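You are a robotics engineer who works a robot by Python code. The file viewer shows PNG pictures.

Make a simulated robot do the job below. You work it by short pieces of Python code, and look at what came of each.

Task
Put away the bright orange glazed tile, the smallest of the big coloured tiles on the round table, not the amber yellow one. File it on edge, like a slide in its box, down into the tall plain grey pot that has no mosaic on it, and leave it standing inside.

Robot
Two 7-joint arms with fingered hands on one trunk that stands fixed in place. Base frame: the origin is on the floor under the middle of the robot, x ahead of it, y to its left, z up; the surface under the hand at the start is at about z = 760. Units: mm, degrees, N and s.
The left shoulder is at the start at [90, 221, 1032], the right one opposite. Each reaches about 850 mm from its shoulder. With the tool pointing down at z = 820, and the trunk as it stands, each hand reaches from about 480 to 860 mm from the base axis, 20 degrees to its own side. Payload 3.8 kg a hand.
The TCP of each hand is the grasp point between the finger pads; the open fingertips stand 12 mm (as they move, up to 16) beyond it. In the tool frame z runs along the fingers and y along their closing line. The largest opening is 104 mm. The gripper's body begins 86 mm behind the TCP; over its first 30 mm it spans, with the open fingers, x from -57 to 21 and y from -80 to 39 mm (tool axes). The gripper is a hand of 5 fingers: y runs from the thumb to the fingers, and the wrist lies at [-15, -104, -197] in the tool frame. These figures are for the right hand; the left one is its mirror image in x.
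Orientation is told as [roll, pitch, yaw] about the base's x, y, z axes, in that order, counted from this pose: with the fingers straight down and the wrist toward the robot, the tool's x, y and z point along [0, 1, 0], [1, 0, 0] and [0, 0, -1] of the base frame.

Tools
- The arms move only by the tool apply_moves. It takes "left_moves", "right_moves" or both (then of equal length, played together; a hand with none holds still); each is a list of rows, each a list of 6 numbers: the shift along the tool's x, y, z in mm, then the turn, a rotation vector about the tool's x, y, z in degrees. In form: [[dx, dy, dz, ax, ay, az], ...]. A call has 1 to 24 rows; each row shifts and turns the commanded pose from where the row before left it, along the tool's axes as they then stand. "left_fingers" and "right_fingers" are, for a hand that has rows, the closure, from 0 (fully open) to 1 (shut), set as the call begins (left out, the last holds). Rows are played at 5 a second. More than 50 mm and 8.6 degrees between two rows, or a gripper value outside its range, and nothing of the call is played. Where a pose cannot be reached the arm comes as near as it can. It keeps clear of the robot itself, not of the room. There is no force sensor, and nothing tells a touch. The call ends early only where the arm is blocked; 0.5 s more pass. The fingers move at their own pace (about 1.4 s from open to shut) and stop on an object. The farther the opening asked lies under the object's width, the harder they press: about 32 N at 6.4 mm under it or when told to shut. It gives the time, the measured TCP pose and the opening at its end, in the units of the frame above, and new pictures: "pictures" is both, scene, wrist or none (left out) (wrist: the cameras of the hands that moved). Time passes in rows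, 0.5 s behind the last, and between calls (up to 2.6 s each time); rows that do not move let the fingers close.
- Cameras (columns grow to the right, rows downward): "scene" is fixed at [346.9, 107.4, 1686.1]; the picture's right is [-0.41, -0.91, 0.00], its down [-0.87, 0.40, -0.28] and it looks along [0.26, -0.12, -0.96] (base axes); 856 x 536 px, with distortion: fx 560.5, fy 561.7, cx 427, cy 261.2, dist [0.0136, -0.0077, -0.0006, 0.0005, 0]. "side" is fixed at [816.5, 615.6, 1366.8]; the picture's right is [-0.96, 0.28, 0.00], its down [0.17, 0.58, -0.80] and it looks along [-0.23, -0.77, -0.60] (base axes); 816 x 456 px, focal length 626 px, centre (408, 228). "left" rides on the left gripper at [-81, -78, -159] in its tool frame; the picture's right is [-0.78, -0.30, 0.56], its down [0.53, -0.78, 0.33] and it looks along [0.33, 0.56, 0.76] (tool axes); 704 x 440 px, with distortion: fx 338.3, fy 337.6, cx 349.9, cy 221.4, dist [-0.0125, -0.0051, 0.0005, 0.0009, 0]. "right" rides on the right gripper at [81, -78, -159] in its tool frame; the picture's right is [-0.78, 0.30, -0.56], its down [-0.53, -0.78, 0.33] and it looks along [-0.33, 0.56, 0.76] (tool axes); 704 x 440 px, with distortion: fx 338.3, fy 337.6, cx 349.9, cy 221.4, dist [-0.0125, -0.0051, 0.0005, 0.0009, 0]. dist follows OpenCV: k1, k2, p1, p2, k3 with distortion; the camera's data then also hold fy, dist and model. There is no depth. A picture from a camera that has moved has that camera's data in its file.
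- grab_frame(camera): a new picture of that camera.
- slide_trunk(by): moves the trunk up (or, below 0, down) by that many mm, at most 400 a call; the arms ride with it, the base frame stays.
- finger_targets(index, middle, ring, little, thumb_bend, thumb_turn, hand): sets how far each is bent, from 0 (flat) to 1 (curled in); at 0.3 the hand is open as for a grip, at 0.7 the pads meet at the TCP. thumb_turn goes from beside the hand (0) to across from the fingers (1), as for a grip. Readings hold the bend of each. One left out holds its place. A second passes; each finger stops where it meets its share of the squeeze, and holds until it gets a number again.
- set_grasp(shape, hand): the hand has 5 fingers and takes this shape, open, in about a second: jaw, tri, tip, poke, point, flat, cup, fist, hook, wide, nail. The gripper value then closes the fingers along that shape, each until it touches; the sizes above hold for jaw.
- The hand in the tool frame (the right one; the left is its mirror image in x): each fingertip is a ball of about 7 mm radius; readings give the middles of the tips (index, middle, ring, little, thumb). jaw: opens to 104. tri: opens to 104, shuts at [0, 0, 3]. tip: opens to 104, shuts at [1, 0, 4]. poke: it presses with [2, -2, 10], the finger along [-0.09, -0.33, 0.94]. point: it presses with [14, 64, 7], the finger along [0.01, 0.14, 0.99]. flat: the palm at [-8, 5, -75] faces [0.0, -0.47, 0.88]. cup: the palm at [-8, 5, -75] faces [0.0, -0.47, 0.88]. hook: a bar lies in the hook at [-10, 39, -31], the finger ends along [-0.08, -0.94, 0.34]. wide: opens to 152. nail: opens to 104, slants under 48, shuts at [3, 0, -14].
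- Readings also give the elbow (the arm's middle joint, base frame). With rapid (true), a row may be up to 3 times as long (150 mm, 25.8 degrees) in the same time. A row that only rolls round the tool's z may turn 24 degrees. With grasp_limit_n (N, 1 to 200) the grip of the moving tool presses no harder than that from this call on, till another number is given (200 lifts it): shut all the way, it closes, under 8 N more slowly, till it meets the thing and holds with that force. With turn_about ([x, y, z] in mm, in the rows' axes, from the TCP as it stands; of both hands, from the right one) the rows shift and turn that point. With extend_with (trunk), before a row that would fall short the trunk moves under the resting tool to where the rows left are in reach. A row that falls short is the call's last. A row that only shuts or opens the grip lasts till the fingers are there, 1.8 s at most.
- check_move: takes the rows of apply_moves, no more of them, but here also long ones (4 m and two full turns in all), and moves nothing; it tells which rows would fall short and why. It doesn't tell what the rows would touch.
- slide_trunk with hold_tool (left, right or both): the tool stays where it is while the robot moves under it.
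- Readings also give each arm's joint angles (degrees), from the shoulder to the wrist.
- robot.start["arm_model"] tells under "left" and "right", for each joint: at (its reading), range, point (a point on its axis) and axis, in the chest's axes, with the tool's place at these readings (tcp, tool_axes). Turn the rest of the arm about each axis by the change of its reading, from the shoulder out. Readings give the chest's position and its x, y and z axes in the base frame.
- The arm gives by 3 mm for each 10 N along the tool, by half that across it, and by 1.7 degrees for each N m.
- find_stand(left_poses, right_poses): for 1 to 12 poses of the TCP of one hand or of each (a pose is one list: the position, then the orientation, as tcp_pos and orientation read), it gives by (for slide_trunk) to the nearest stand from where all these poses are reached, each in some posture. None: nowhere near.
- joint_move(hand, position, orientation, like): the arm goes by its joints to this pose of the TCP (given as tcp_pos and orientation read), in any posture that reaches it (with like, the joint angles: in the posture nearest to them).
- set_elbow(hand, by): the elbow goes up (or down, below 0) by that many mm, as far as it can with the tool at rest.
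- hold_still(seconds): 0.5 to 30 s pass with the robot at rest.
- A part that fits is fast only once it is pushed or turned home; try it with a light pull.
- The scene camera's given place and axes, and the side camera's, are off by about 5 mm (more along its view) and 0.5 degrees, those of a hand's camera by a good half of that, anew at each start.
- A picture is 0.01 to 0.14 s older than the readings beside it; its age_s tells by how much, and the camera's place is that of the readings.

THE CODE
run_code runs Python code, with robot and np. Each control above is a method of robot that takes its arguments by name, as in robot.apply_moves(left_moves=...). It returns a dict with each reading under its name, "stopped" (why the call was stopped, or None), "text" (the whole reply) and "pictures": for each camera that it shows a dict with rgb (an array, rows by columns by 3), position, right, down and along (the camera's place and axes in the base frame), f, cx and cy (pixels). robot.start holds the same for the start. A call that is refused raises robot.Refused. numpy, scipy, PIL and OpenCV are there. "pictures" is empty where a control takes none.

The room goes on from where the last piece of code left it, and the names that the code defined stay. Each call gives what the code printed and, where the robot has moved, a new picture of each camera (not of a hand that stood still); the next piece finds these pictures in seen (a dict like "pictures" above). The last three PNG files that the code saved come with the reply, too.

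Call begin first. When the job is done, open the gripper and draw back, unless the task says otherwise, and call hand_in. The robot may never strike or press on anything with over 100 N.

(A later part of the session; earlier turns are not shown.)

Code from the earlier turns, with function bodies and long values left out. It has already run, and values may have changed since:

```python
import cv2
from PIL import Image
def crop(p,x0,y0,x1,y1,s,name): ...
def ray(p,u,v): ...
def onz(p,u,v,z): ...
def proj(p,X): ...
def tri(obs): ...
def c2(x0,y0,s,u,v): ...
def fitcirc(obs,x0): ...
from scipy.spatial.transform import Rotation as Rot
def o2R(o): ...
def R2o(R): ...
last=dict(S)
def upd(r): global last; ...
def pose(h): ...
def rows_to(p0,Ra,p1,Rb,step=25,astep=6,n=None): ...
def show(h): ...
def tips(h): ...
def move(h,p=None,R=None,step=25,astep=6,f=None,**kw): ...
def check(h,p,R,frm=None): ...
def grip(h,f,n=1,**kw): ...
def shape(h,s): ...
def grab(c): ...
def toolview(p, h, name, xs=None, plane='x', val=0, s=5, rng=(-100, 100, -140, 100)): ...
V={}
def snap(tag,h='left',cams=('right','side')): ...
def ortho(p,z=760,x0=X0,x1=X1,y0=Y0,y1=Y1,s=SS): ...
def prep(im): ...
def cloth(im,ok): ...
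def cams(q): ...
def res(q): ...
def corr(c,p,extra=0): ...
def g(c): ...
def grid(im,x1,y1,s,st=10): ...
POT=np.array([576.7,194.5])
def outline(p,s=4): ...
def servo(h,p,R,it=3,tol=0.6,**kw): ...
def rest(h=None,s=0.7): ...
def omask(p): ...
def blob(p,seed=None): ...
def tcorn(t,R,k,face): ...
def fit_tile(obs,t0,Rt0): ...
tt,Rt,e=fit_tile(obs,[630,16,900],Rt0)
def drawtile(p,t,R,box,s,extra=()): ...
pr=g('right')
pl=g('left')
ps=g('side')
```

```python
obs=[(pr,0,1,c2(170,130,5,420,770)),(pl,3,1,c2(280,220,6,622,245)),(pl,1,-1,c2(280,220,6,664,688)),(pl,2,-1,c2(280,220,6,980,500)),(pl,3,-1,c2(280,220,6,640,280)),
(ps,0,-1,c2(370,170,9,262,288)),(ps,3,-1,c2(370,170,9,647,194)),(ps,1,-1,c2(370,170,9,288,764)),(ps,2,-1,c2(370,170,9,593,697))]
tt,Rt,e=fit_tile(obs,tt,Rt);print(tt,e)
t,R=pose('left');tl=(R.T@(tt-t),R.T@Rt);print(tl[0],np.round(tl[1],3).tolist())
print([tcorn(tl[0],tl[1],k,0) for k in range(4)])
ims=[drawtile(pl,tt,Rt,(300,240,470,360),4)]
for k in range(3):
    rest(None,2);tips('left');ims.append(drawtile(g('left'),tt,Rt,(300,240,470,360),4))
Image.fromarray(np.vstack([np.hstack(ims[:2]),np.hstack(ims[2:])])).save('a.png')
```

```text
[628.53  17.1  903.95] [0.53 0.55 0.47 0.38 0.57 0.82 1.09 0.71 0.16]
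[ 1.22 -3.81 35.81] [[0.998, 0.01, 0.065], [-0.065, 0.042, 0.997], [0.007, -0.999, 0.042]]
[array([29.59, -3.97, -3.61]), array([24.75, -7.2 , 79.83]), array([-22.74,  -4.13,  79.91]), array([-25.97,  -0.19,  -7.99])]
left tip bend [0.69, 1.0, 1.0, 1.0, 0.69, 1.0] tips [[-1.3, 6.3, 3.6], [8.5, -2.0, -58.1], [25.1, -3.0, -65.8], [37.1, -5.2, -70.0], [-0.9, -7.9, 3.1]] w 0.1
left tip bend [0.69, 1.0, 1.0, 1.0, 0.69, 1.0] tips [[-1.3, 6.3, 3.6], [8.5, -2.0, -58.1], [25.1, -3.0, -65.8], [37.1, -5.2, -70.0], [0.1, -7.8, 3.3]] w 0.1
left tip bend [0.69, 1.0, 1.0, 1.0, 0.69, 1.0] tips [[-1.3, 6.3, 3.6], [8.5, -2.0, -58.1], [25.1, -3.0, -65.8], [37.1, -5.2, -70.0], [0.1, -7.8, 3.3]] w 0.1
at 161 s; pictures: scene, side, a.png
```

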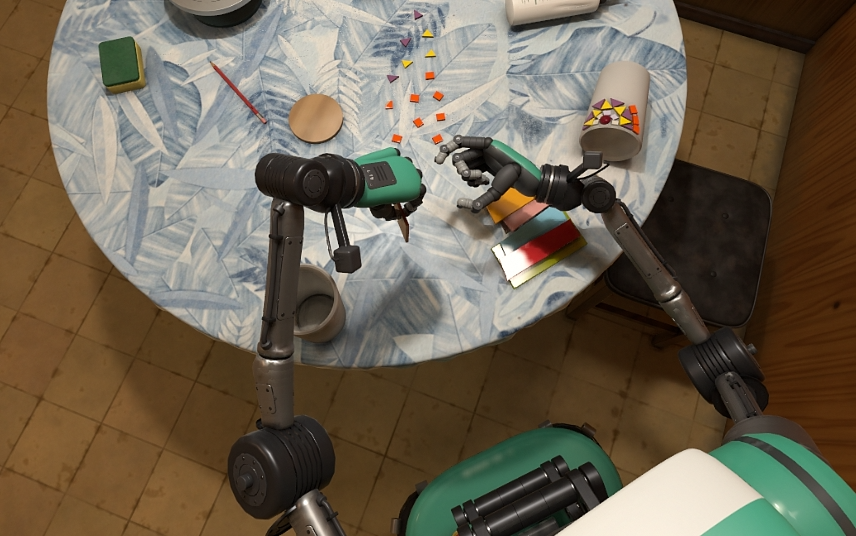

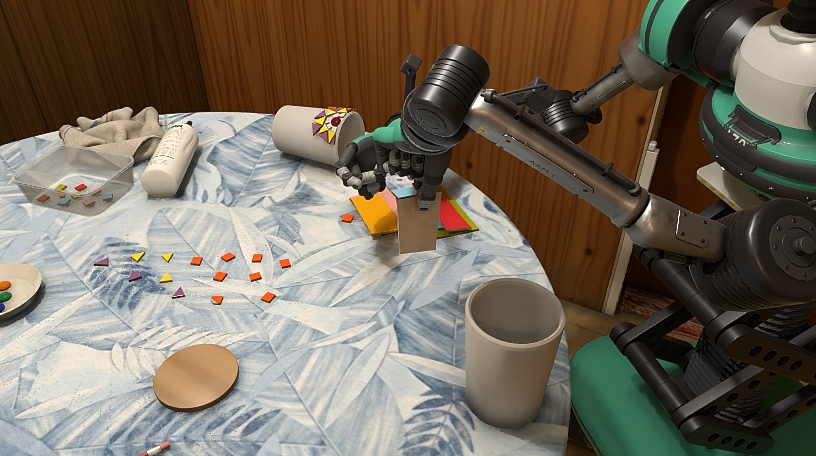

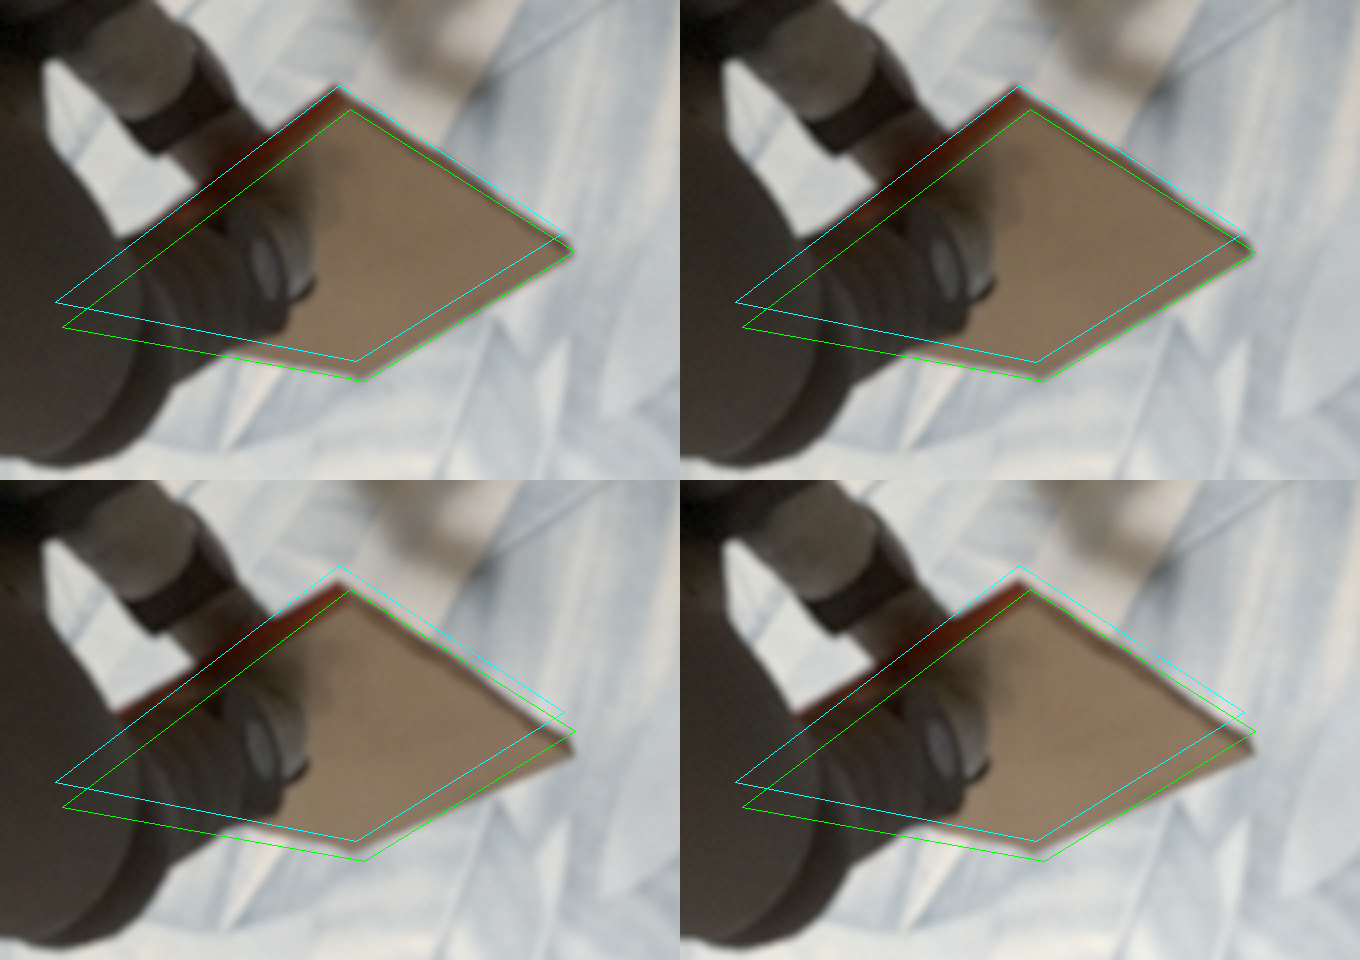

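```python
HM={'index':[(-11,29,-82,9.5),(-6,25,-33,9),(-3,16,-10,8),(-1.3,7,3.6,7)],
'middle':[(12,31,-83,9.5),(11,23,-32,9),(10,-1,-41,8),(8.5,-2,-58,7)],
'ring':[(32,26,-84,8.5),(29,16,-37,8.5),(26,-4,-47,7.5),(25,-4,-65,7)],
'little':[(49,18,-84,7.5),(45,7,-46,7),(40,-8,-53,6.5),(37,-5,-70,6)],
'thumb':[(-12,-28,-92,14),(-10,-28,-68,15),(-7,-30,-52,11.5),(-3,-20,-18,9.5),(0,-8,3,7)]}
def overlay(p,ps_,HM,size=520,half=85):
    t,R=ps_;c=t+R@[10,0,-45];uv=proj(p,c)[0];d=np.linalg.norm(c-p['position'])
    # virtual camera looking at the hand, tool z down
    a=(c-p['position'])/d;dn=R[:,2]-a*(a@R[:,2]);dn/=np.linalg.norm(dn);rt_=np.cross(dn,a)
    k=size/(2*half);U,Vv=np.meshgrid((np.arange(size)-size/2)/k,(np.arange(size)-size/2)/k)
    q=proj(p,c+U.reshape(-1,1)*rt_+Vv.reshape(-1,1)*dn).astype(np.float32)
    im=cv2.remap(p['rgb'],q[:,0].reshape(size,size),q[:,1].reshape(size,size),cv2.INTER_CUBIC);im=(255*(im/255.)**0.6).astype(np.uint8)
    for n,col in zip(HM,[(255,0,0),(0,255,0),(0,128,255),(255,255,0),(255,0,255)]):
        for j in HM[n]:
            X=t+R@np.array(j[:3])-p['position'];z=X@a
            cv2.circle(im,(int(round(size/2+k*d*(X@rt_)/z)),int(round(size/2+k*d*(X@dn)/z))),int(round(j[3]*k*d/z)),col,1)
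    return im
views=[(corr(c,V[k]['pics'][c]),V[k]['pose']) for k,c in [('c0','right'),('c45','right'),('c90','right'),('c0','side'),('c90','side')]]+[(pr,pose('left'))]
ims=[overlay(p,q,HM) for p,q in views]
Image.fromarray(np.vstack([np.hstack(ims[:3]),np.hstack(ims[3:])])).save('a.png')
```

```text
at 161 s; pictures: a.png
```

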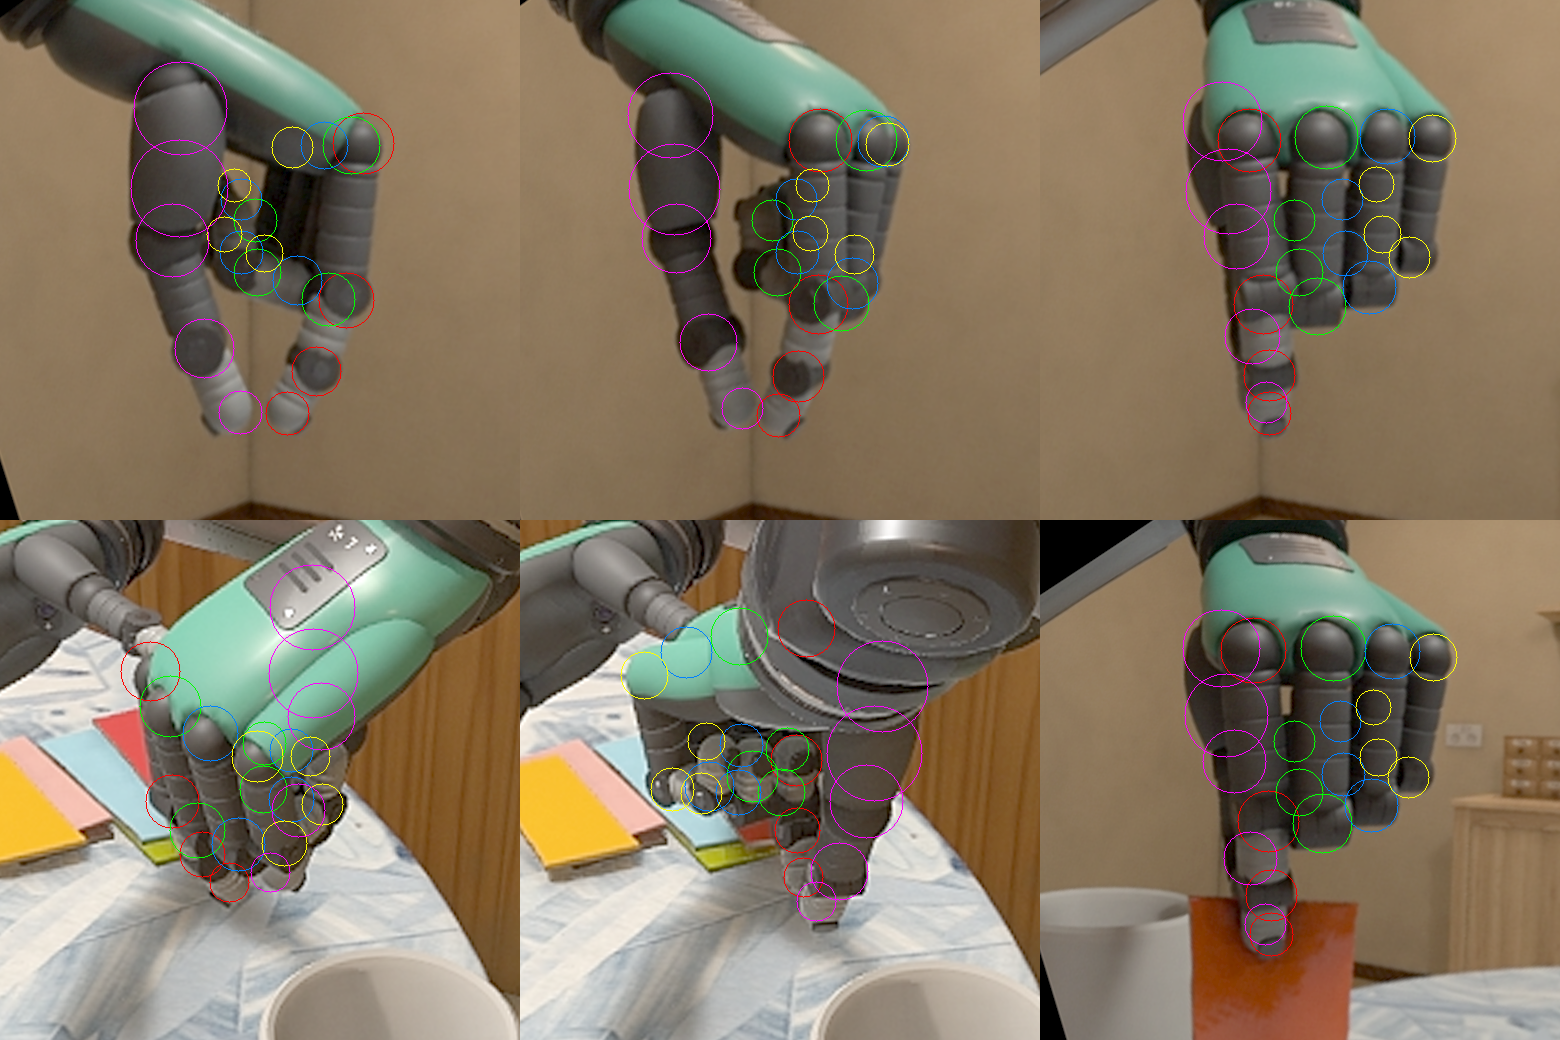

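```python
HM['index'][0]=(-11,27,-82,9.5);HM['index'][1]=(-6,24,-33,9);HM['middle'][0]=(12,29,-83,9.5);HM['middle'][1]=(11,21,-32,9);HM['little'][1]=(47,8,-46,7);HM['thumb'][2]=(-8,-31,-52,11.5)
def spheres(HM):
    out=[];nm=[]
    for n in HM:
        J=np.array(HM[n],float)
        for i,(a,b) in enumerate(zip(J[:-1],J[1:])):
            for s in np.linspace(0,1,9): out.append(a+(b-a)*s);nm.append(n+str(i))
    return np.array(out),nm
def rin(z): return 37.5+(np.clip(z,768,904)-768)/136*8.9
def clear(t,R,HM=HM,verbose=False):
    Sx,nm=spheres(HM);X=t+Sx[:,:3]@R.T;r=np.hypot(X[:,0]-POT[0],X[:,1]-POT[1]);z=X[:,2]
    d=np.where(z<904,rin(z)-r,np.hypot(np.maximum(np.maximum(46.4-r,r-52),0),z-904))-Sx[:,3]
    if verbose:
        o={}
        for n,v in zip(nm,d): o[n[:-1]]=min(o.get(n[:-1],99),round(float(v),1))
        return o
    return d.min()
tl0=(np.array([1.2,-3.5,35.8]),np.array([[1,0.01,0],[0,0.035,1],[0.01,-1,0.035]]))
def tilec(t,R,tl_=tl0): return np.array([t+R@tcorn(tl_[0],tl_[1],k,0) for k in range(4)])
from scipy.optimize import minimize
for ax in (-8,-4,0,4,8):
  for ay in (-4,0,4):
    R=o2R([0,0,0])@Rot.from_rotvec(np.radians([ax,ay,0])).as_matrix()
    z=768-tilec(np.zeros(3),R)[:,2].min()
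    s=minimize(lambda q:-clear(np.r_[POT+q,z],R),[2,-9],method='Nelder-Mead');t=np.r_[POT+s.x,z];c=tilec(t,R)
    print(ax,ay,'off',s.x,'z',round(z,1),'clr',round(-s.fun,1),'tile clr',(rin(c[:,2])-np.hypot(*(c[:,:2]-POT).T)),'top',c[[0,3],:2].mean(0)-POT,'bot',c[[1,2],:2].mean(0)-POT)
```

```text
-8 -4 off [ 11.58 -15.15] z 849.4 clr 0.2 tile clr [25.64 19.23 -9.19  2.02] top [  8.76 -12.96] bot [ 17.7  -19.75]
-8 0 off [ 12.36 -11.32] z 847.9 clr 0.1 tile clr [22.19 14.62 -1.32  4.73] top [ 9.53 -9.53] bot [ 18.49 -10.34]
-8 4 off [12.87 -7.56] z 849.2 clr 0.3 tile clr [19.16  8.16  6.24  7.69] top [10.03 -6.18] bot [18.98 -1.01]
-4 -4 off [  8.02 -15.91] z 849.6 clr 0.6 tile clr [27.9  28.29 -7.34  1.79] top [  5.58 -13.72] bot [  8.56 -20.51]
-4 0 off [  8.73 -12.07] z 848.1 clr 0.7 tile clr [24.28 21.76  1.41  4.65] top [  6.29 -10.28] bot [  9.27 -11.09]
-4 4 off [ 8.95 -8.  ] z 849.4 clr 0.9 tile clr [20.9  13.5  10.57  8.08] top [ 6.51 -6.62] bot [ 9.49 -1.44]
0 -4 off [  4.48 -16.65] z 849.5 clr 0.8 tile clr [29.56 34.95 -7.27  1.34] top [  2.44 -14.46] bot [ -0.56 -21.25]
0 0 off [  4.49 -12.15] z 847.9 clr 0.8 tile clr [25.33 24.86  2.53  4.98] top [  2.45 -10.36] bot [ -0.56 -11.17]
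0 4 off [ 4.5  -7.93] z 849.3 clr 1.1 tile clr [21.68 15.35 12.37  8.66] top [ 2.45 -6.55] bot [-0.55 -1.38]
4 -4 off [  0.27 -16.71] z 848.9 clr 0.6 tile clr [29.7  26.83 -8.47  1.31] top [ -1.36 -14.52] bot [-10.33 -21.3 ]
4 0 off [  0.28 -12.37] z 847.4 clr 0.8 tile clr [25.61 21.36  0.83  4.8 ] top [ -1.35 -10.58] bot [-10.33 -11.39]
4 4 off [ 0.28 -7.92] z 848.7 clr 1.1 tile clr [21.72 13.12 10.31  8.71] top [-1.35 -6.54] bot [-10.32  -1.39]
8 -4 off [ -3.89 -17.05] z 848.0 clr 0.3 tile clr [ 28.9   17.27 -11.8    0.68] top [ -5.11 -14.85] bot [-20.   -21.61]
8 0 off [ -4.39 -12.2 ] z 846.4 clr 0.4 tile clr [24.46 13.45 -3.07  4.58] top [ -5.59 -10.4 ] bot [-20.5  -11.22]
8 4 off [-4.46 -7.64] z 847.8 clr 0.8 tile clr [20.66  7.23  5.15  8.52] top [-5.66 -6.27] bot [-20.56  -1.13]
at 161 s; pictures: none, as the robot has not moved
```

```python
def gap(h):
    T=np.array(last[h+'_fingertips']);return round(float(np.linalg.norm(T[0]-T[4])),1)
move('right',[650,-120,960],o2R([70,0,0]),step=20)
shape('right','tip');grip('right',0.89,grasp_limit_n=200);rest(None,1);grip('right',1.0,grasp_limit_n=10);rest(None,2);tips('right');print(gap('right'))
upd(robot.finger_targets(little=0,hand='right'));tips('right');rest(None,1.5);tips('right');print(gap('right'))
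rest(None,2);tips('right');print(gap('right'))
tips('left')
```

```text
right pos [651.4, -120.9, 961.3] ori [69.6, 0.1, -0.2] w 62.8 q [57.7, 40.9, -22.4, 94.8, 88.4, -51.8, 45.3] elbow [259.5, -401.8, 878.6]
right tip bend [0.32, 0.93, 0.95, 0.96, 0.34, 0.98] tips [[-0.3, 57.0, 2.4], [-9.1, -4.8, -46.6], [-24.7, -7.4, -55.4], [-35.8, -7.6, -61.8], [-0.6, -58.7, 2.2]] w 91.3
right tip bend [0.66, 0.93, 0.95, 0.96, 0.66, 1.0] tips [[0.6, 12.2, 4.6], [-9.1, -4.8, -46.6], [-25.0, -6.2, -56.2], [-35.8, -7.6, -61.8], [0.6, -13.2, 3.3]] w 12.3
right tip bend [0.69, 0.94, 0.96, 0.97, 0.7, 1.0] tips [[2.4, 3.3, 4.6], [-9.2, -4.4, -48.9], [-25.4, -7.2, -56.8], [-35.5, -8.3, -62.7], [-0.1, -5.9, 2.2]] w 0.0
right tip bend [0.71, 0.96, 0.98, 0.99, 0.7, 1.0] tips [[2.3, 0.6, 3.1], [-9.4, -3.5, -52.1], [-24.3, -7.2, -60.3], [-36.8, -7.8, -66.1], [-7.2, -3.3, 2.7]] w 0.0
10.3
right fingers bend [0.7, 0.97, 0.98, 0.93, 0.7, 1.0] tips [[2.2, 2.7, 3.6], [-8.7, -3.7, -52.9], [-25.1, -5.9, -60.1], [-36.0, -7.9, -57.4], [-4.6, -4.9, 3.3]] w 0.0
right fingers bend [0.7, 0.97, 0.98, 0.84, 0.7, 1.0] tips [[2.2, 2.7, 3.6], [-8.7, -3.7, -52.9], [-25.1, -5.9, -60.1], [-38.2, -2.2, -43.2], [-4.6, -4.9, 3.3]] w 0.0
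10.2
right fingers bend [0.7, 0.97, 0.99, 0.72, 0.7, 1.0] tips [[2.2, 2.7, 3.6], [-8.7, -3.7, -52.9], [-24.6, -6.2, -61.0], [-38.9, 15.7, -28.7], [-4.6, -4.9, 3.3]] w 0.0
10.2
left tip bend [0.67, 1.0, 1.0, 1.0, 0.7, 1.0] tips [[-0.7, 7.4, 4.7], [8.5, -2.0, -58.1], [25.1, -3.0, -65.8], [37.1, -5.2, -70.0], [0.1, -7.8, 3.3]] w 0.1
at 174 s; pictures: scene, right, side
```

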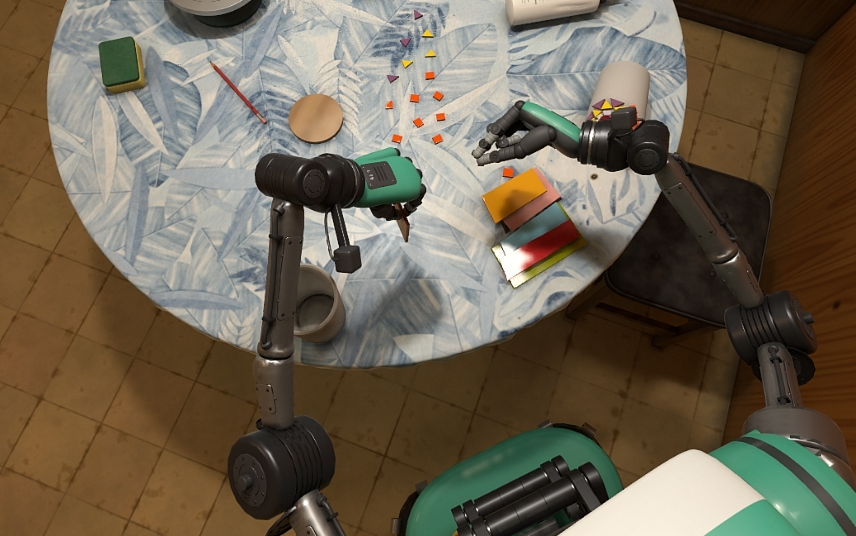

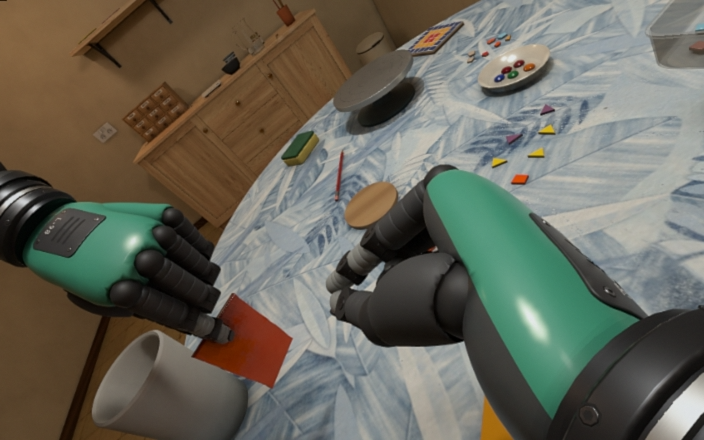

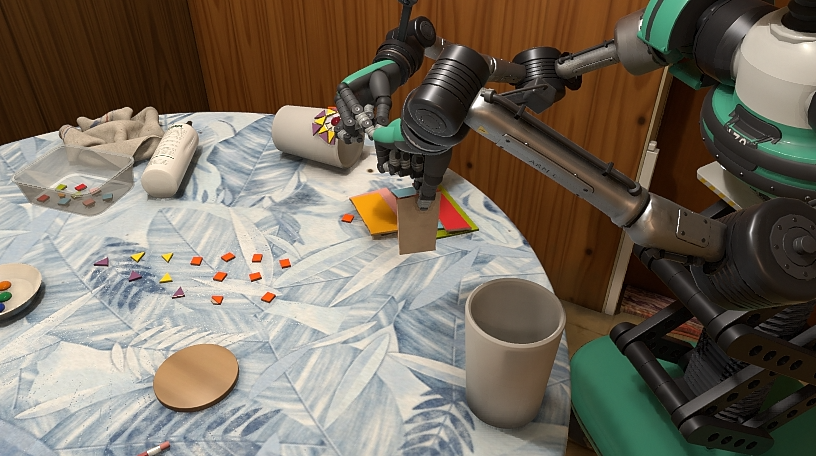

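```python
ims=[drawtile(g('left'),tt,Rt,(300,240,470,360),4)]
for k in range(4):
    rest(None,3);print(last['right_bend'],last['right_fingertips'][3],gap('right'),'|',last['left_fingertips'][0],last['left_fingertips'][4])
ims.append(drawtile(g('left'),tt,Rt,(300,240,470,360),4))
Image.fromarray(np.hstack(ims)).save('a.png')
```

```text
[0.7, 0.97, 0.99, 0.37, 0.7, 1.0] [-46.9, 52.9, -25.6] 10.2 | [-1.7, 5.8, 4.7] [-1.5, -8.3, 3.3]
[0.7, 0.97, 0.99, 0.12, 0.7, 1.0] [-51.0, 70.4, -30.8] 10.2 | [-1.7, 5.8, 4.7] [-1.5, -8.3, 3.3]
[0.7, 0.97, 0.99, 0.0, 0.7, 1.0] [-52.7, 75.3, -36.6] 10.2 | [-1.7, 5.8, 4.7] [-1.5, -8.3, 3.3]
[0.7, 0.97, 0.99, 0.0, 0.7, 1.0] [-52.7, 75.3, -36.6] 10.2 | [-1.9, 6.0, 4.2] [-1.5, -7.9, 3.7]
at 186 s; pictures: scene, side, a.png
```

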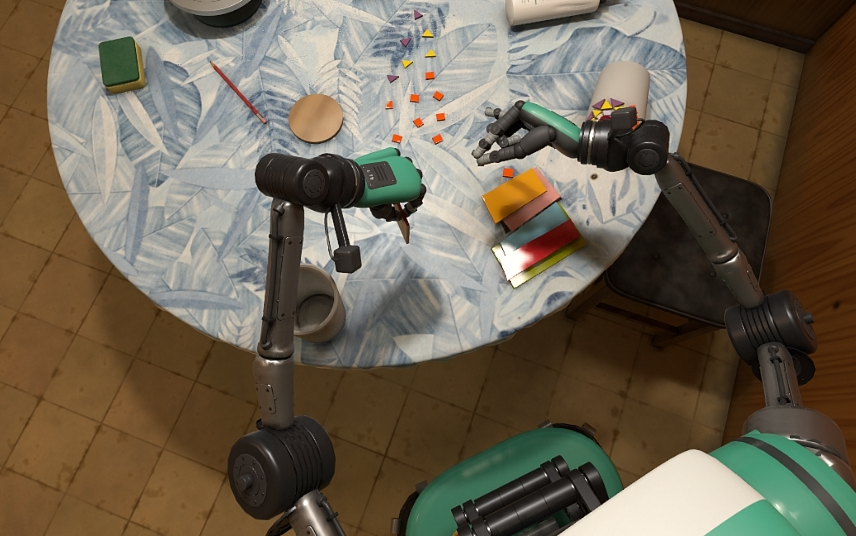

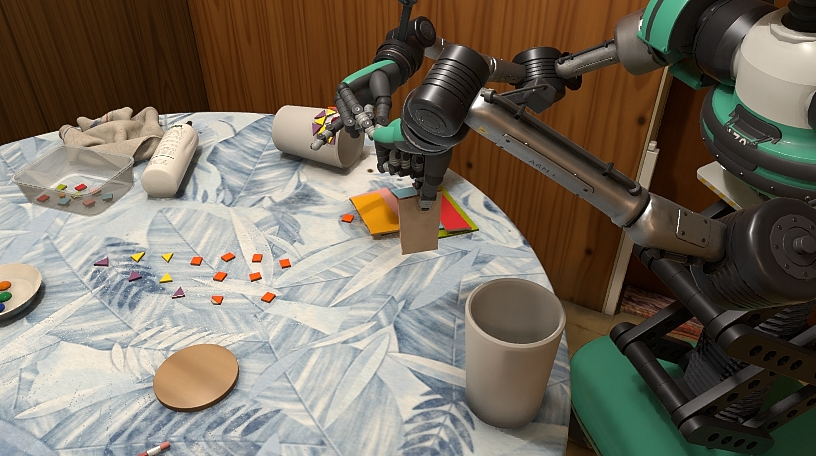

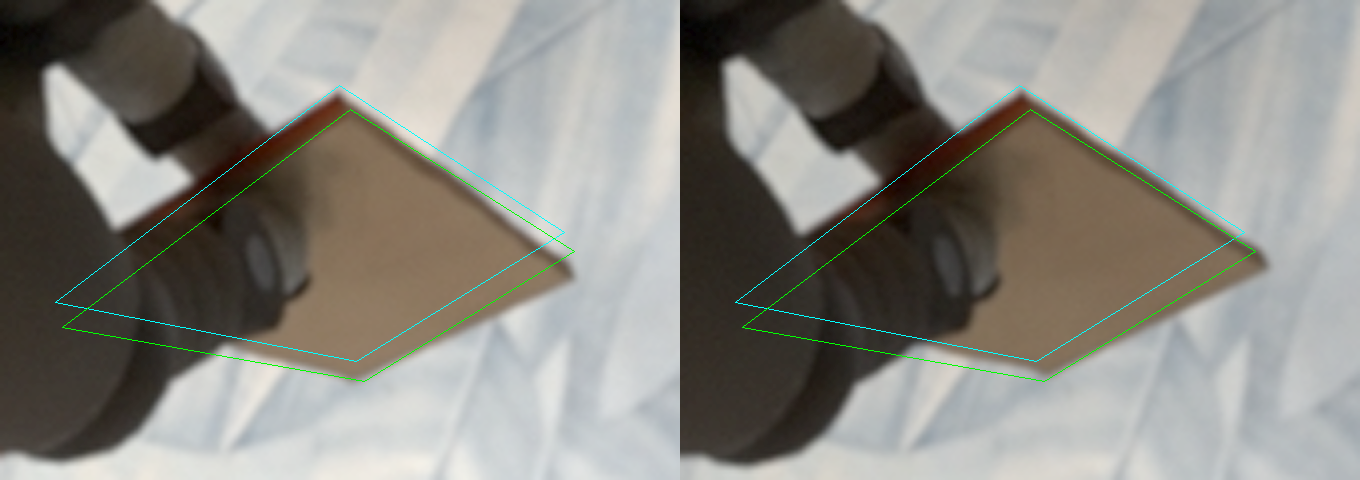

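```python
H2=dict(HM);H2['little']=[(49,18,-84,7.5),(50.9,47,-60,7.5),(51.9,62,-47.5,7),(52.7,75.3,-36.6,6)]
H3=dict(H2);H3['index']=[(-11,27,-82,9.5),(-6,26.5,-33,9),(-3,20,-10,8),(-1.3,12,3.6,7)];H3['thumb']=[(-12,-28,-92,14),(-10,-29,-68,15),(-8,-33,-52,11.5),(-3,-24,-18,9.5),(0,-13,3,7)]
for ax,ay in [(0,0),(0,2),(0,4),(-4,2),(4,2),(-8,2),(8,2)]:
  for HH in (H2,H3):
    R=o2R([0,0,0])@Rot.from_rotvec(np.radians([ax,ay,0])).as_matrix()
    z=768-tilec(np.zeros(3),R)[:,2].min()
    s=minimize(lambda q:-clear(np.r_[POT+q,z],R,HH),[2,-6],method='Nelder-Mead');t=np.r_[POT+s.x,z];c=tilec(t,R)
    print(ax,ay,'off',s.x,'z',round(z,1),clear(t,R,HH,True),'tile clr',(rin(c[:,2])-np.hypot(*(c[:,:2]-POT).T)).round(0),'top',c[[0,3],:2].mean(0)-POT,'bot',c[[1,2],:2].mean(0)-POT)
upd(robot.finger_targets(index=0.65,thumb_bend=0.66,hand='right'));tips('right');print(gap('right'))
rest(None,1);tips('right');print(gap('right'))
```

```text
0 0 off [-20.32 -20.82] z 847.9 {'index': 7.4, 'middle': 13.5, 'ring': 13.4, 'little': -24.4, 'thumb': -24.4} tile clr [ 19.  12. -13.  -9.] top [-22.36 -19.03] bot [-25.36 -19.84]
0 0 off [-19.19 -21.25] z 847.9 {'index': 6.5, 'middle': 14.3, 'ring': 14.6, 'little': -25.2, 'thumb': -25.2} tile clr [ 20.  13. -13.  -9.] top [-21.23 -19.46] bot [-24.23 -20.27]
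0 2 off [-20.2  -19.39] z 848.6 {'index': 6.9, 'middle': 13.7, 'ring': 13.7, 'little': -24.4, 'thumb': -24.4} tile clr [19. 11. -9. -8.] top [-22.24 -17.81] bot [-25.25 -15.62]
0 2 off [-19.26 -19.41] z 848.6 {'index': 6.4, 'middle': 14.5, 'ring': 14.6, 'little': -25.2, 'thumb': -25.2} tile clr [19. 12. -9. -7.] top [-21.3  -17.82] bot [-24.3  -15.64]
0 4 off [-20.15 -17.73] z 849.3 {'index': 6.6, 'middle': 13.8, 'ring': 13.9, 'little': -24.5, 'thumb': -24.5} tile clr [18. 10. -6. -6.] top [-22.19 -16.35] bot [-25.19 -11.18]
0 4 off [-19.2  -17.74] z 849.3 {'index': 6.1, 'middle': 14.6, 'ring': 14.8, 'little': -25.3, 'thumb': -25.3} tile clr [19. 10. -5. -6.] top [-21.24 -16.37] bot [-24.24 -11.2 ]
-4 2 off [-16.73 -19.01] z 848.8 {'index': 7.6, 'middle': 13.6, 'ring': 13.8, 'little': -24.8, 'thumb': -24.8} tile clr [21. 19. -5. -6.] top [-19.18 -17.42] bot [-16.19 -15.24]
-4 2 off [-15.85 -19.03] z 848.8 {'index': 7.2, 'middle': 14.3, 'ring': 14.6, 'little': -25.6, 'thumb': -25.6} tile clr [22. 20. -4. -6.] top [-18.3  -17.44] bot [-15.31 -15.26]
4 2 off [-23.55 -19.53] z 848.1 {'index': 6.5, 'middle': 13.2, 'ring': 13.7, 'little': -24.0, 'thumb': -24.0} tile clr [ 16.   3. -15.  -9.] top [-25.18 -17.94] bot [-34.15 -15.77]
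4 2 off [-22.42 -19.79] z 848.1 {'index': 5.7, 'middle': 14.0, 'ring': 14.8, 'little': -24.8, 'thumb': -24.8} tile clr [ 17.   4. -14.  -9.] top [-24.05 -18.21] bot [-33.02 -16.03]
-8 2 off [-12.95 -18.38] z 848.5 {'index': 8.5, 'middle': 13.6, 'ring': 13.8, 'little': -25.3, 'thumb': -25.3} tile clr [24. 26. -1. -4.] top [-15.79 -16.79] bot [ -6.83 -14.61]
-8 2 off [-12.19 -18.4 ] z 848.5 {'index': 8.1, 'middle': 14.2, 'ring': 14.5, 'little': -26.0, 'thumb': -26.0} tile clr [25. 27. -1. -4.] top [-15.03 -16.81] bot [ -6.07 -14.63]
8 2 off [-26.57 -19.91] z 847.1 {'index': 5.1, 'middle': 12.8, 'ring': 14.0, 'little': -23.4, 'thumb': -23.4} tile clr [ 13.  -6. -21. -11.] top [-27.78 -18.33] bot [-42.68 -16.17]
8 2 off [-25.58 -19.93] z 847.1 {'index': 4.5, 'middle': 13.6, 'ring': 15.0, 'little': -24.3, 'thumb': -24.3} tile clr [ 14.  -5. -20. -10.] top [-26.79 -18.34] bot [-41.69 -16.18]
right fingers bend [0.6, 0.97, 0.99, 0.0, 0.66, 1.0] tips [[4.6, 13.6, 7.1], [-8.7, -3.7, -52.9], [-24.6, -6.2, -61.0], [-52.7, 75.3, -36.6], [0.2, -13.0, 3.2]] w 12.3
27.2
right fingers bend [0.58, 0.97, 0.99, 0.0, 0.66, 1.0] tips [[6.4, 17.2, 7.4], [-8.7, -3.7, -52.9], [-24.6, -6.2, -61.0], [-52.7, 75.3, -36.6], [0.2, -13.0, 3.2]] w 16.3
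31.1
at 189 s; pictures: scene, right, side
```

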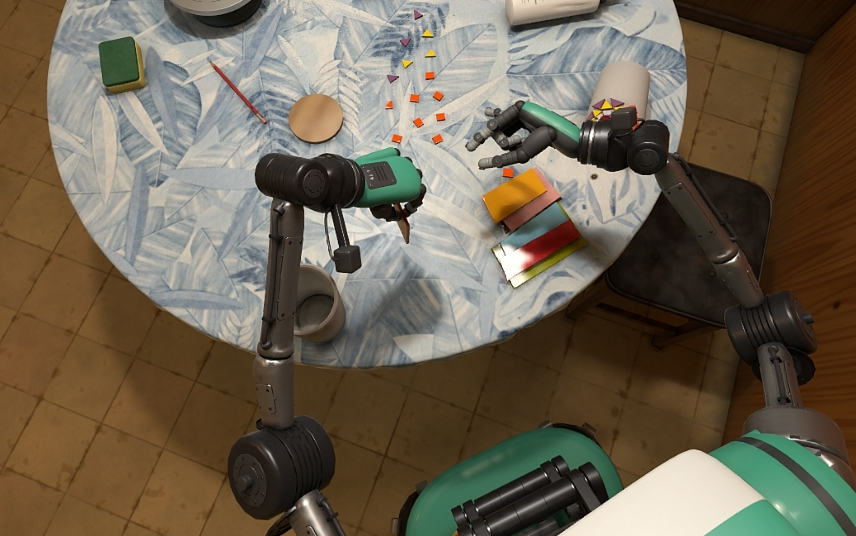

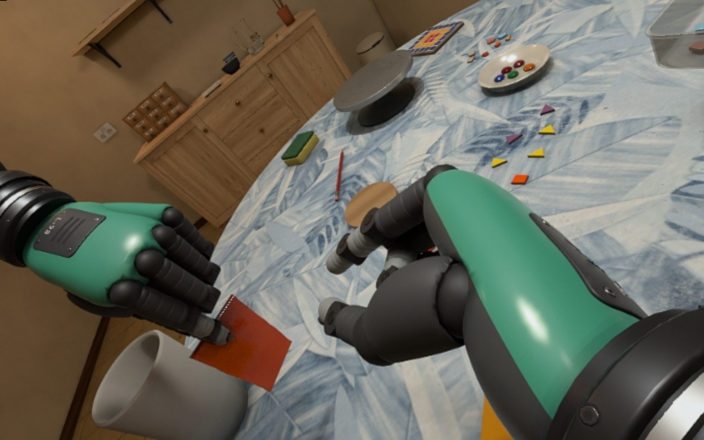

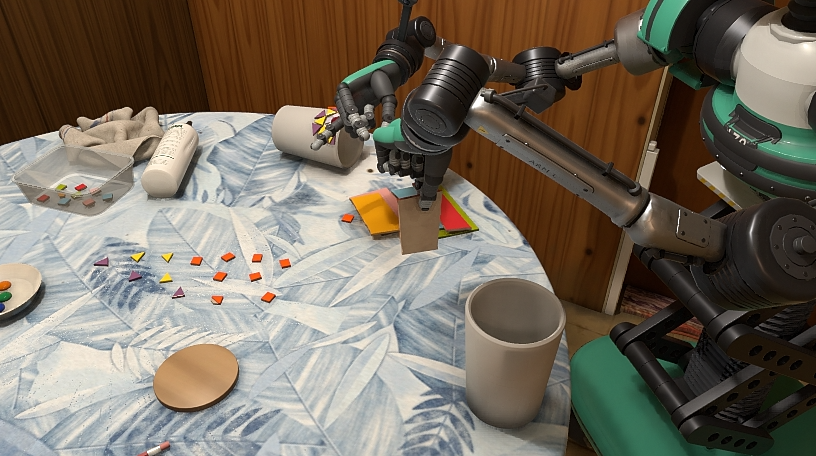

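```python
def clear(t,R,HM=HM,verbose=False):
    Sx,nm=spheres(HM);X=t+Sx[:,:3]@R.T;r=np.hypot(X[:,0]-POT[0],X[:,1]-POT[1]);z=X[:,2]
    d=np.where(z<904,np.maximum(rin(z)-r,r-rin(z)-5.6),np.hypot(np.maximum(np.maximum(46.4-r,r-52),0),z-904))-Sx[:,3]
    if verbose:
        o={}
        for n,v in zip(nm,d): o[n[:-1]]=min(o.get(n[:-1],99),round(float(v),1))
        return o
    return d.min()
for ax,ay in [(0,0),(0,2),(0,4),(-4,2),(2,2),(4,2)]:
  for HH in (H2,H3):
    R=o2R([0,0,0])@Rot.from_rotvec(np.radians([ax,ay,0])).as_matrix()
    z=768-tilec(np.zeros(3),R)[:,2].min()
    s=minimize(lambda q:-clear(np.r_[POT+q,z],R,HH),[2,-6],method='Nelder-Mead');t=np.r_[POT+s.x,z];c=tilec(t,R)
    print(ax,ay,'off',s.x,'z',round(z,1),clear(t,R,HH,True),'tile clr',(rin(c[:,2])-np.hypot(*(c[:,:2]-POT).T)).round(0),'top',c[[0,3],:2].mean(0)-POT,'bot',c[[1,2],:2].mean(0)-POT)
grip('right',0.89,n=8,grasp_limit_n=200);grip('right',0.97,grasp_limit_n=10);rest(None,1);tips('right');print(gap('right'))
upd(robot.finger_targets(little=0.9,hand='right'));tips('right')
upd(robot.finger_targets(thumb_bend=0.66,hand='right'));tips('right');rest(None,1);tips('right');print(gap('right'))
upd(robot.finger_targets(thumb_bend=0.62,hand='right'));tips('right');rest(None,1);tips('right');print(gap('right'))
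upd(robot.finger_targets(index=0.74,hand='right'));tips('right');rest(None,1);tips('right');print(gap('right'))
```

```text
0 0 off [ 4.27 -6.52] z 847.9 {'index': 3.9, 'middle': 7.5, 'ring': 3.9, 'little': 6.7, 'thumb': 3.9} tile clr [20. 19.  8. 11.] top [ 2.23 -4.73] bot [-0.78 -5.54]
0 0 off [ 4.34 -5.3 ] z 847.9 {'index': 3.0, 'middle': 7.2, 'ring': 3.0, 'little': 7.4, 'thumb': 3.0} tile clr [19. 18.  9. 12.] top [ 2.3  -3.51] bot [-0.7  -4.32]
0 2 off [ 4.27 -4.31] z 848.6 {'index': 4.0, 'middle': 7.6, 'ring': 4.0, 'little': 8.4, 'thumb': 4.0} tile clr [18. 14. 13. 13.] top [ 2.22 -2.72] bot [-0.78 -0.54]
0 2 off [ 4.41 -3.29] z 848.6 {'index': 3.2, 'middle': 7.3, 'ring': 3.2, 'little': 9.0, 'thumb': 3.2} tile clr [17. 13. 14. 14.] top [ 2.37 -1.71] bot [-0.63  0.47]
0 4 off [ 4.27 -2.25] z 849.3 {'index': 4.1, 'middle': 7.8, 'ring': 4.1, 'little': 9.8, 'thumb': 4.1} tile clr [16. 10. 18. 14.] top [ 2.23 -0.87] bot [-0.77  4.3 ]
0 4 off [ 4.41 -1.23] z 849.3 {'index': 3.3, 'middle': 7.4, 'ring': 3.3, 'little': 10.4, 'thumb': 3.3} tile clr [15.  9. 19. 15.] top [2.37 0.15] bot [-0.63  5.32]
-4 2 off [ 8.45 -4.19] z 848.8 {'index': 3.9, 'middle': 7.8, 'ring': 3.9, 'little': 10.2, 'thumb': 3.9} tile clr [17. 13. 12. 12.] top [ 6.01 -2.6 ] bot [ 8.99 -0.42]
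-4 2 off [ 7.69 -2.1 ] z 848.8 {'index': 2.9, 'middle': 8.0, 'ring': 2.9, 'little': 10.9, 'thumb': 2.9} tile clr [15. 11. 14. 14.] top [ 5.24 -0.51] bot [8.23 1.67]
2 2 off [ 2.15 -4.25] z 848.4 {'index': 4.1, 'middle': 7.6, 'ring': 4.1, 'little': 7.3, 'thumb': 4.1} tile clr [18. 14. 13. 13.] top [ 0.31 -2.67] bot [-5.68 -0.49]
2 2 off [ 2.41 -3.2 ] z 848.4 {'index': 3.1, 'middle': 7.1, 'ring': 3.1, 'little': 8.0, 'thumb': 3.1} tile clr [17. 13. 14. 14.] top [ 0.58 -1.62] bot [-5.42  0.56]
4 2 off [ 0.13 -4.7 ] z 848.1 {'index': 3.9, 'middle': 7.4, 'ring': 3.9, 'little': 6.0, 'thumb': 3.9} tile clr [18. 12. 11. 12.] top [-1.5  -3.12] bot [-10.47  -0.95]
4 2 off [ 0.45 -3.6 ] z 848.1 {'index': 2.9, 'middle': 7.0, 'ring': 2.9, 'little': 6.7, 'thumb': 2.9} tile clr [17. 12. 12. 13.] top [-1.18 -2.01] bot [-10.15   0.16]
right tip bend [0.65, 0.93, 0.95, 0.96, 0.66, 1.0] tips [[0.8, 12.9, 4.1], [-9.3, -3.5, -47.0], [-25.2, -7.8, -56.3], [-36.3, -8.9, -61.8], [0.2, -13.0, 3.2]] w 11.2
right tip bend [0.7, 0.94, 0.96, 0.97, 0.72, 1.0] tips [[2.2, 6.6, 3.2], [-9.0, -4.1, -47.9], [-24.8, -5.9, -56.9], [-36.2, -7.6, -63.2], [0.3, -6.3, 2.0]] w 5.0
right tip bend [0.68, 0.93, 0.95, 0.96, 0.7, 1.0] tips [[0.5, 7.4, 4.4], [-8.5, -3.8, -47.5], [-26.0, -7.1, -55.0], [-35.8, -8.1, -61.9], [-0.2, -8.9, 2.7]] w 1.7
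16.4
right fingers bend [0.68, 0.93, 0.95, 0.95, 0.7, 1.0] tips [[0.5, 7.4, 4.4], [-8.5, -3.8, -47.5], [-25.4, -8.5, -55.1], [-35.4, -10.4, -59.6], [0.1, -10.0, 3.3]] w 2.9
right fingers bend [0.68, 0.93, 0.95, 0.93, 0.67, 1.0] tips [[0.5, 7.4, 4.4], [-8.5, -3.8, -47.5], [-24.8, -6.9, -55.3], [-35.1, -12.9, -56.3], [0.1, -12.7, 2.2]] w 6.6
right fingers bend [0.68, 0.93, 0.95, 0.91, 0.67, 1.0] tips [[0.5, 7.4, 4.4], [-8.5, -3.8, -47.5], [-24.8, -6.9, -55.3], [-32.9, -13.3, -52.1], [0.1, -12.7, 2.2]] w 6.6
20.2
right fingers bend [0.68, 0.93, 0.95, 0.9, 0.63, 1.0] tips [[0.5, 7.4, 4.4], [-8.5, -3.8, -47.5], [-24.8, -6.9, -55.3], [-33.1, -14.8, -49.6], [-1.8, -18.0, 2.8]] w 11.2
right fingers bend [0.68, 0.93, 0.95, 0.9, 0.63, 1.0] tips [[0.5, 7.4, 4.4], [-8.5, -3.8, -47.5], [-24.8, -6.9, -55.3], [-33.1, -14.8, -49.6], [-1.8, -18.0, 2.8]] w 11.2
25.6
right fingers bend [0.71, 0.93, 0.95, 0.9, 0.63, 1.0] tips [[3.6, 4.6, 3.4], [-8.5, -3.8, -47.5], [-24.8, -6.9, -55.3], [-33.1, -14.8, -49.6], [-1.8, -18.0, 2.8]] w 8.0
right fingers bend [0.71, 0.93, 0.95, 0.9, 0.63, 1.0] tips [[4.7, 5.4, 2.6], [-8.5, -3.8, -47.5], [-24.8, -6.9, -55.3], [-33.1, -14.8, -49.6], [-1.8, -18.0, 2.8]] w 8.3
24.3
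at 201 s; pictures: scene, right, side
```

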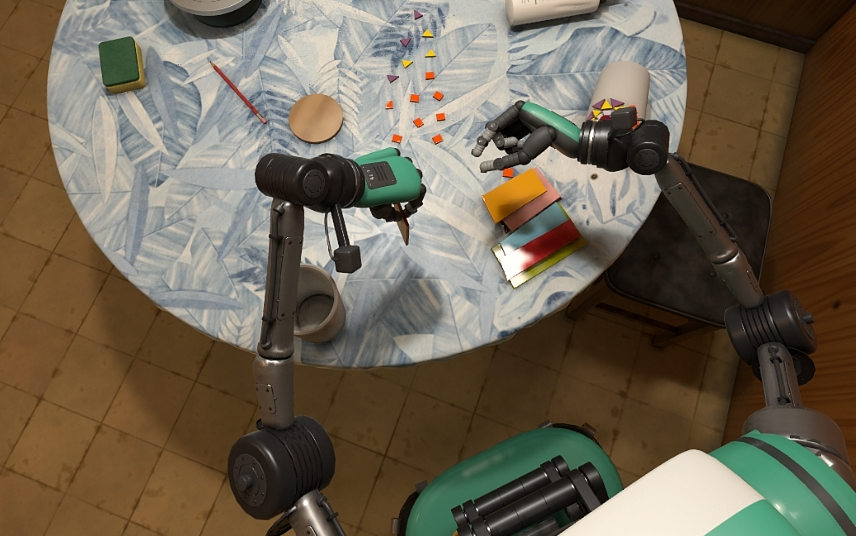

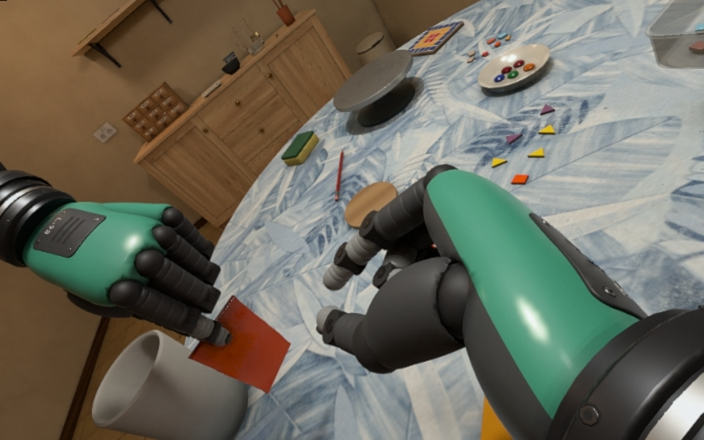

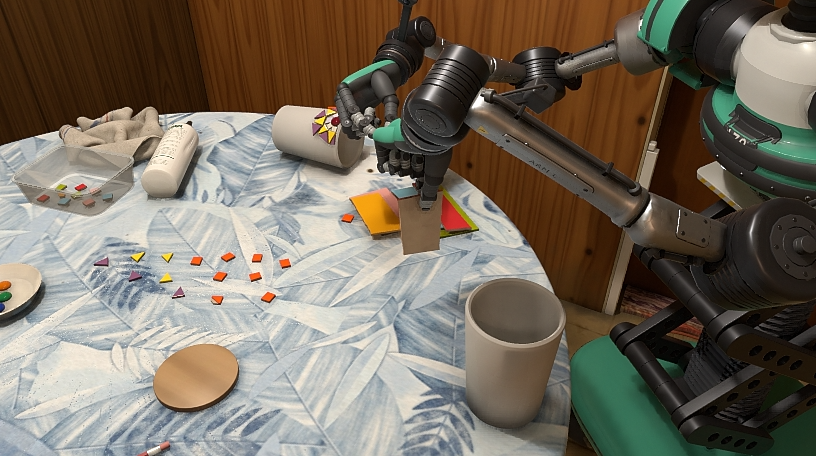

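```python
Rb=o2R([0,0,-90])
Rin=Rb@Rot.from_rotvec(np.radians([0,2,0])).as_matrix()
def inpot(dx,dy,z): return np.r_[POT+(Rb@np.array([dx,dy,0]))[:2],z]   # dx,dy along the tool's x,y
move('left',[627,25,1008],Rin,step=10,astep=2)
move('left',inpot(-4,4,1008),Rin,step=14); tips('left')
move('right',[620,30,980],o2R([75,0,0]),step=20)
rest('left')
pr=g('right');pl=g('left');ps=g('side');pc=g('scene')
def circ(z,r,c=None): 
    c=POT if c is None else c
    a=np.linspace(0,2*np.pi,90);return np.c_[c[0]+r*np.cos(a),c[1]+r*np.sin(a),np.full(90,z)]
potc=[circ(904,46.4),circ(768,37.5)]
t,R=pose('left');tt=t+R@tl[0];Rt=R@tl[1]
Image.fromarray(drawtile(pl,tt,Rt,(280,190,560,400),4,potc)).save('a.png')
Image.fromarray(drawtile(pr,tt,Rt,(100,200,380,440),4,potc)).save('b.png')
Image.fromarray(drawtile(ps,tt,Rt,(450,220,600,380),6,potc)).save('c.png')
```

```text
left pos [625.9, 25.8, 1008.4] ori [1.9, -0.4, -90.1] w 0.0 q [105.0, 12.9, -48.3, 54.7, 91.7, -96.8, -47.5] elbow [381.0, 263.3, 1047.2]
left pos [571.1, 189.7, 1009.3] ori [1.9, 0.2, -90.1] w 0.0 q [96.2, 37.9, -39.9, 76.1, 100.4, -106.3, -48.4] elbow [335.0, 384.9, 1010.6]
left tip bend [0.69, 1.0, 1.0, 1.0, 0.69, 1.0] tips [[-3.3, 6.4, 4.1], [8.5, -2.0, -58.1], [25.1, -3.0, -65.8], [37.1, -5.2, -70.0], [-2.0, -8.0, 3.3]] w 0.0
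right pos [621.1, 29.2, 980.3] ori [74.9, 0.0, -0.1] w 8.4 q [60.4, 28.2, -33.0, 104.0, 63.5, -45.2, 70.8] elbow [291.9, -345.2, 858.4]
left pos [571.2, 189.6, 1009.3] ori [1.9, 0.3, -90.1] w 0.0 q [96.3, 37.9, -40.0, 76.1, 100.4, -106.3, -48.4] elbow [332.4, 384.8, 1009.7]
at 209 s; pictures: scene, right, left, side, a.png, b.png, c.png
```

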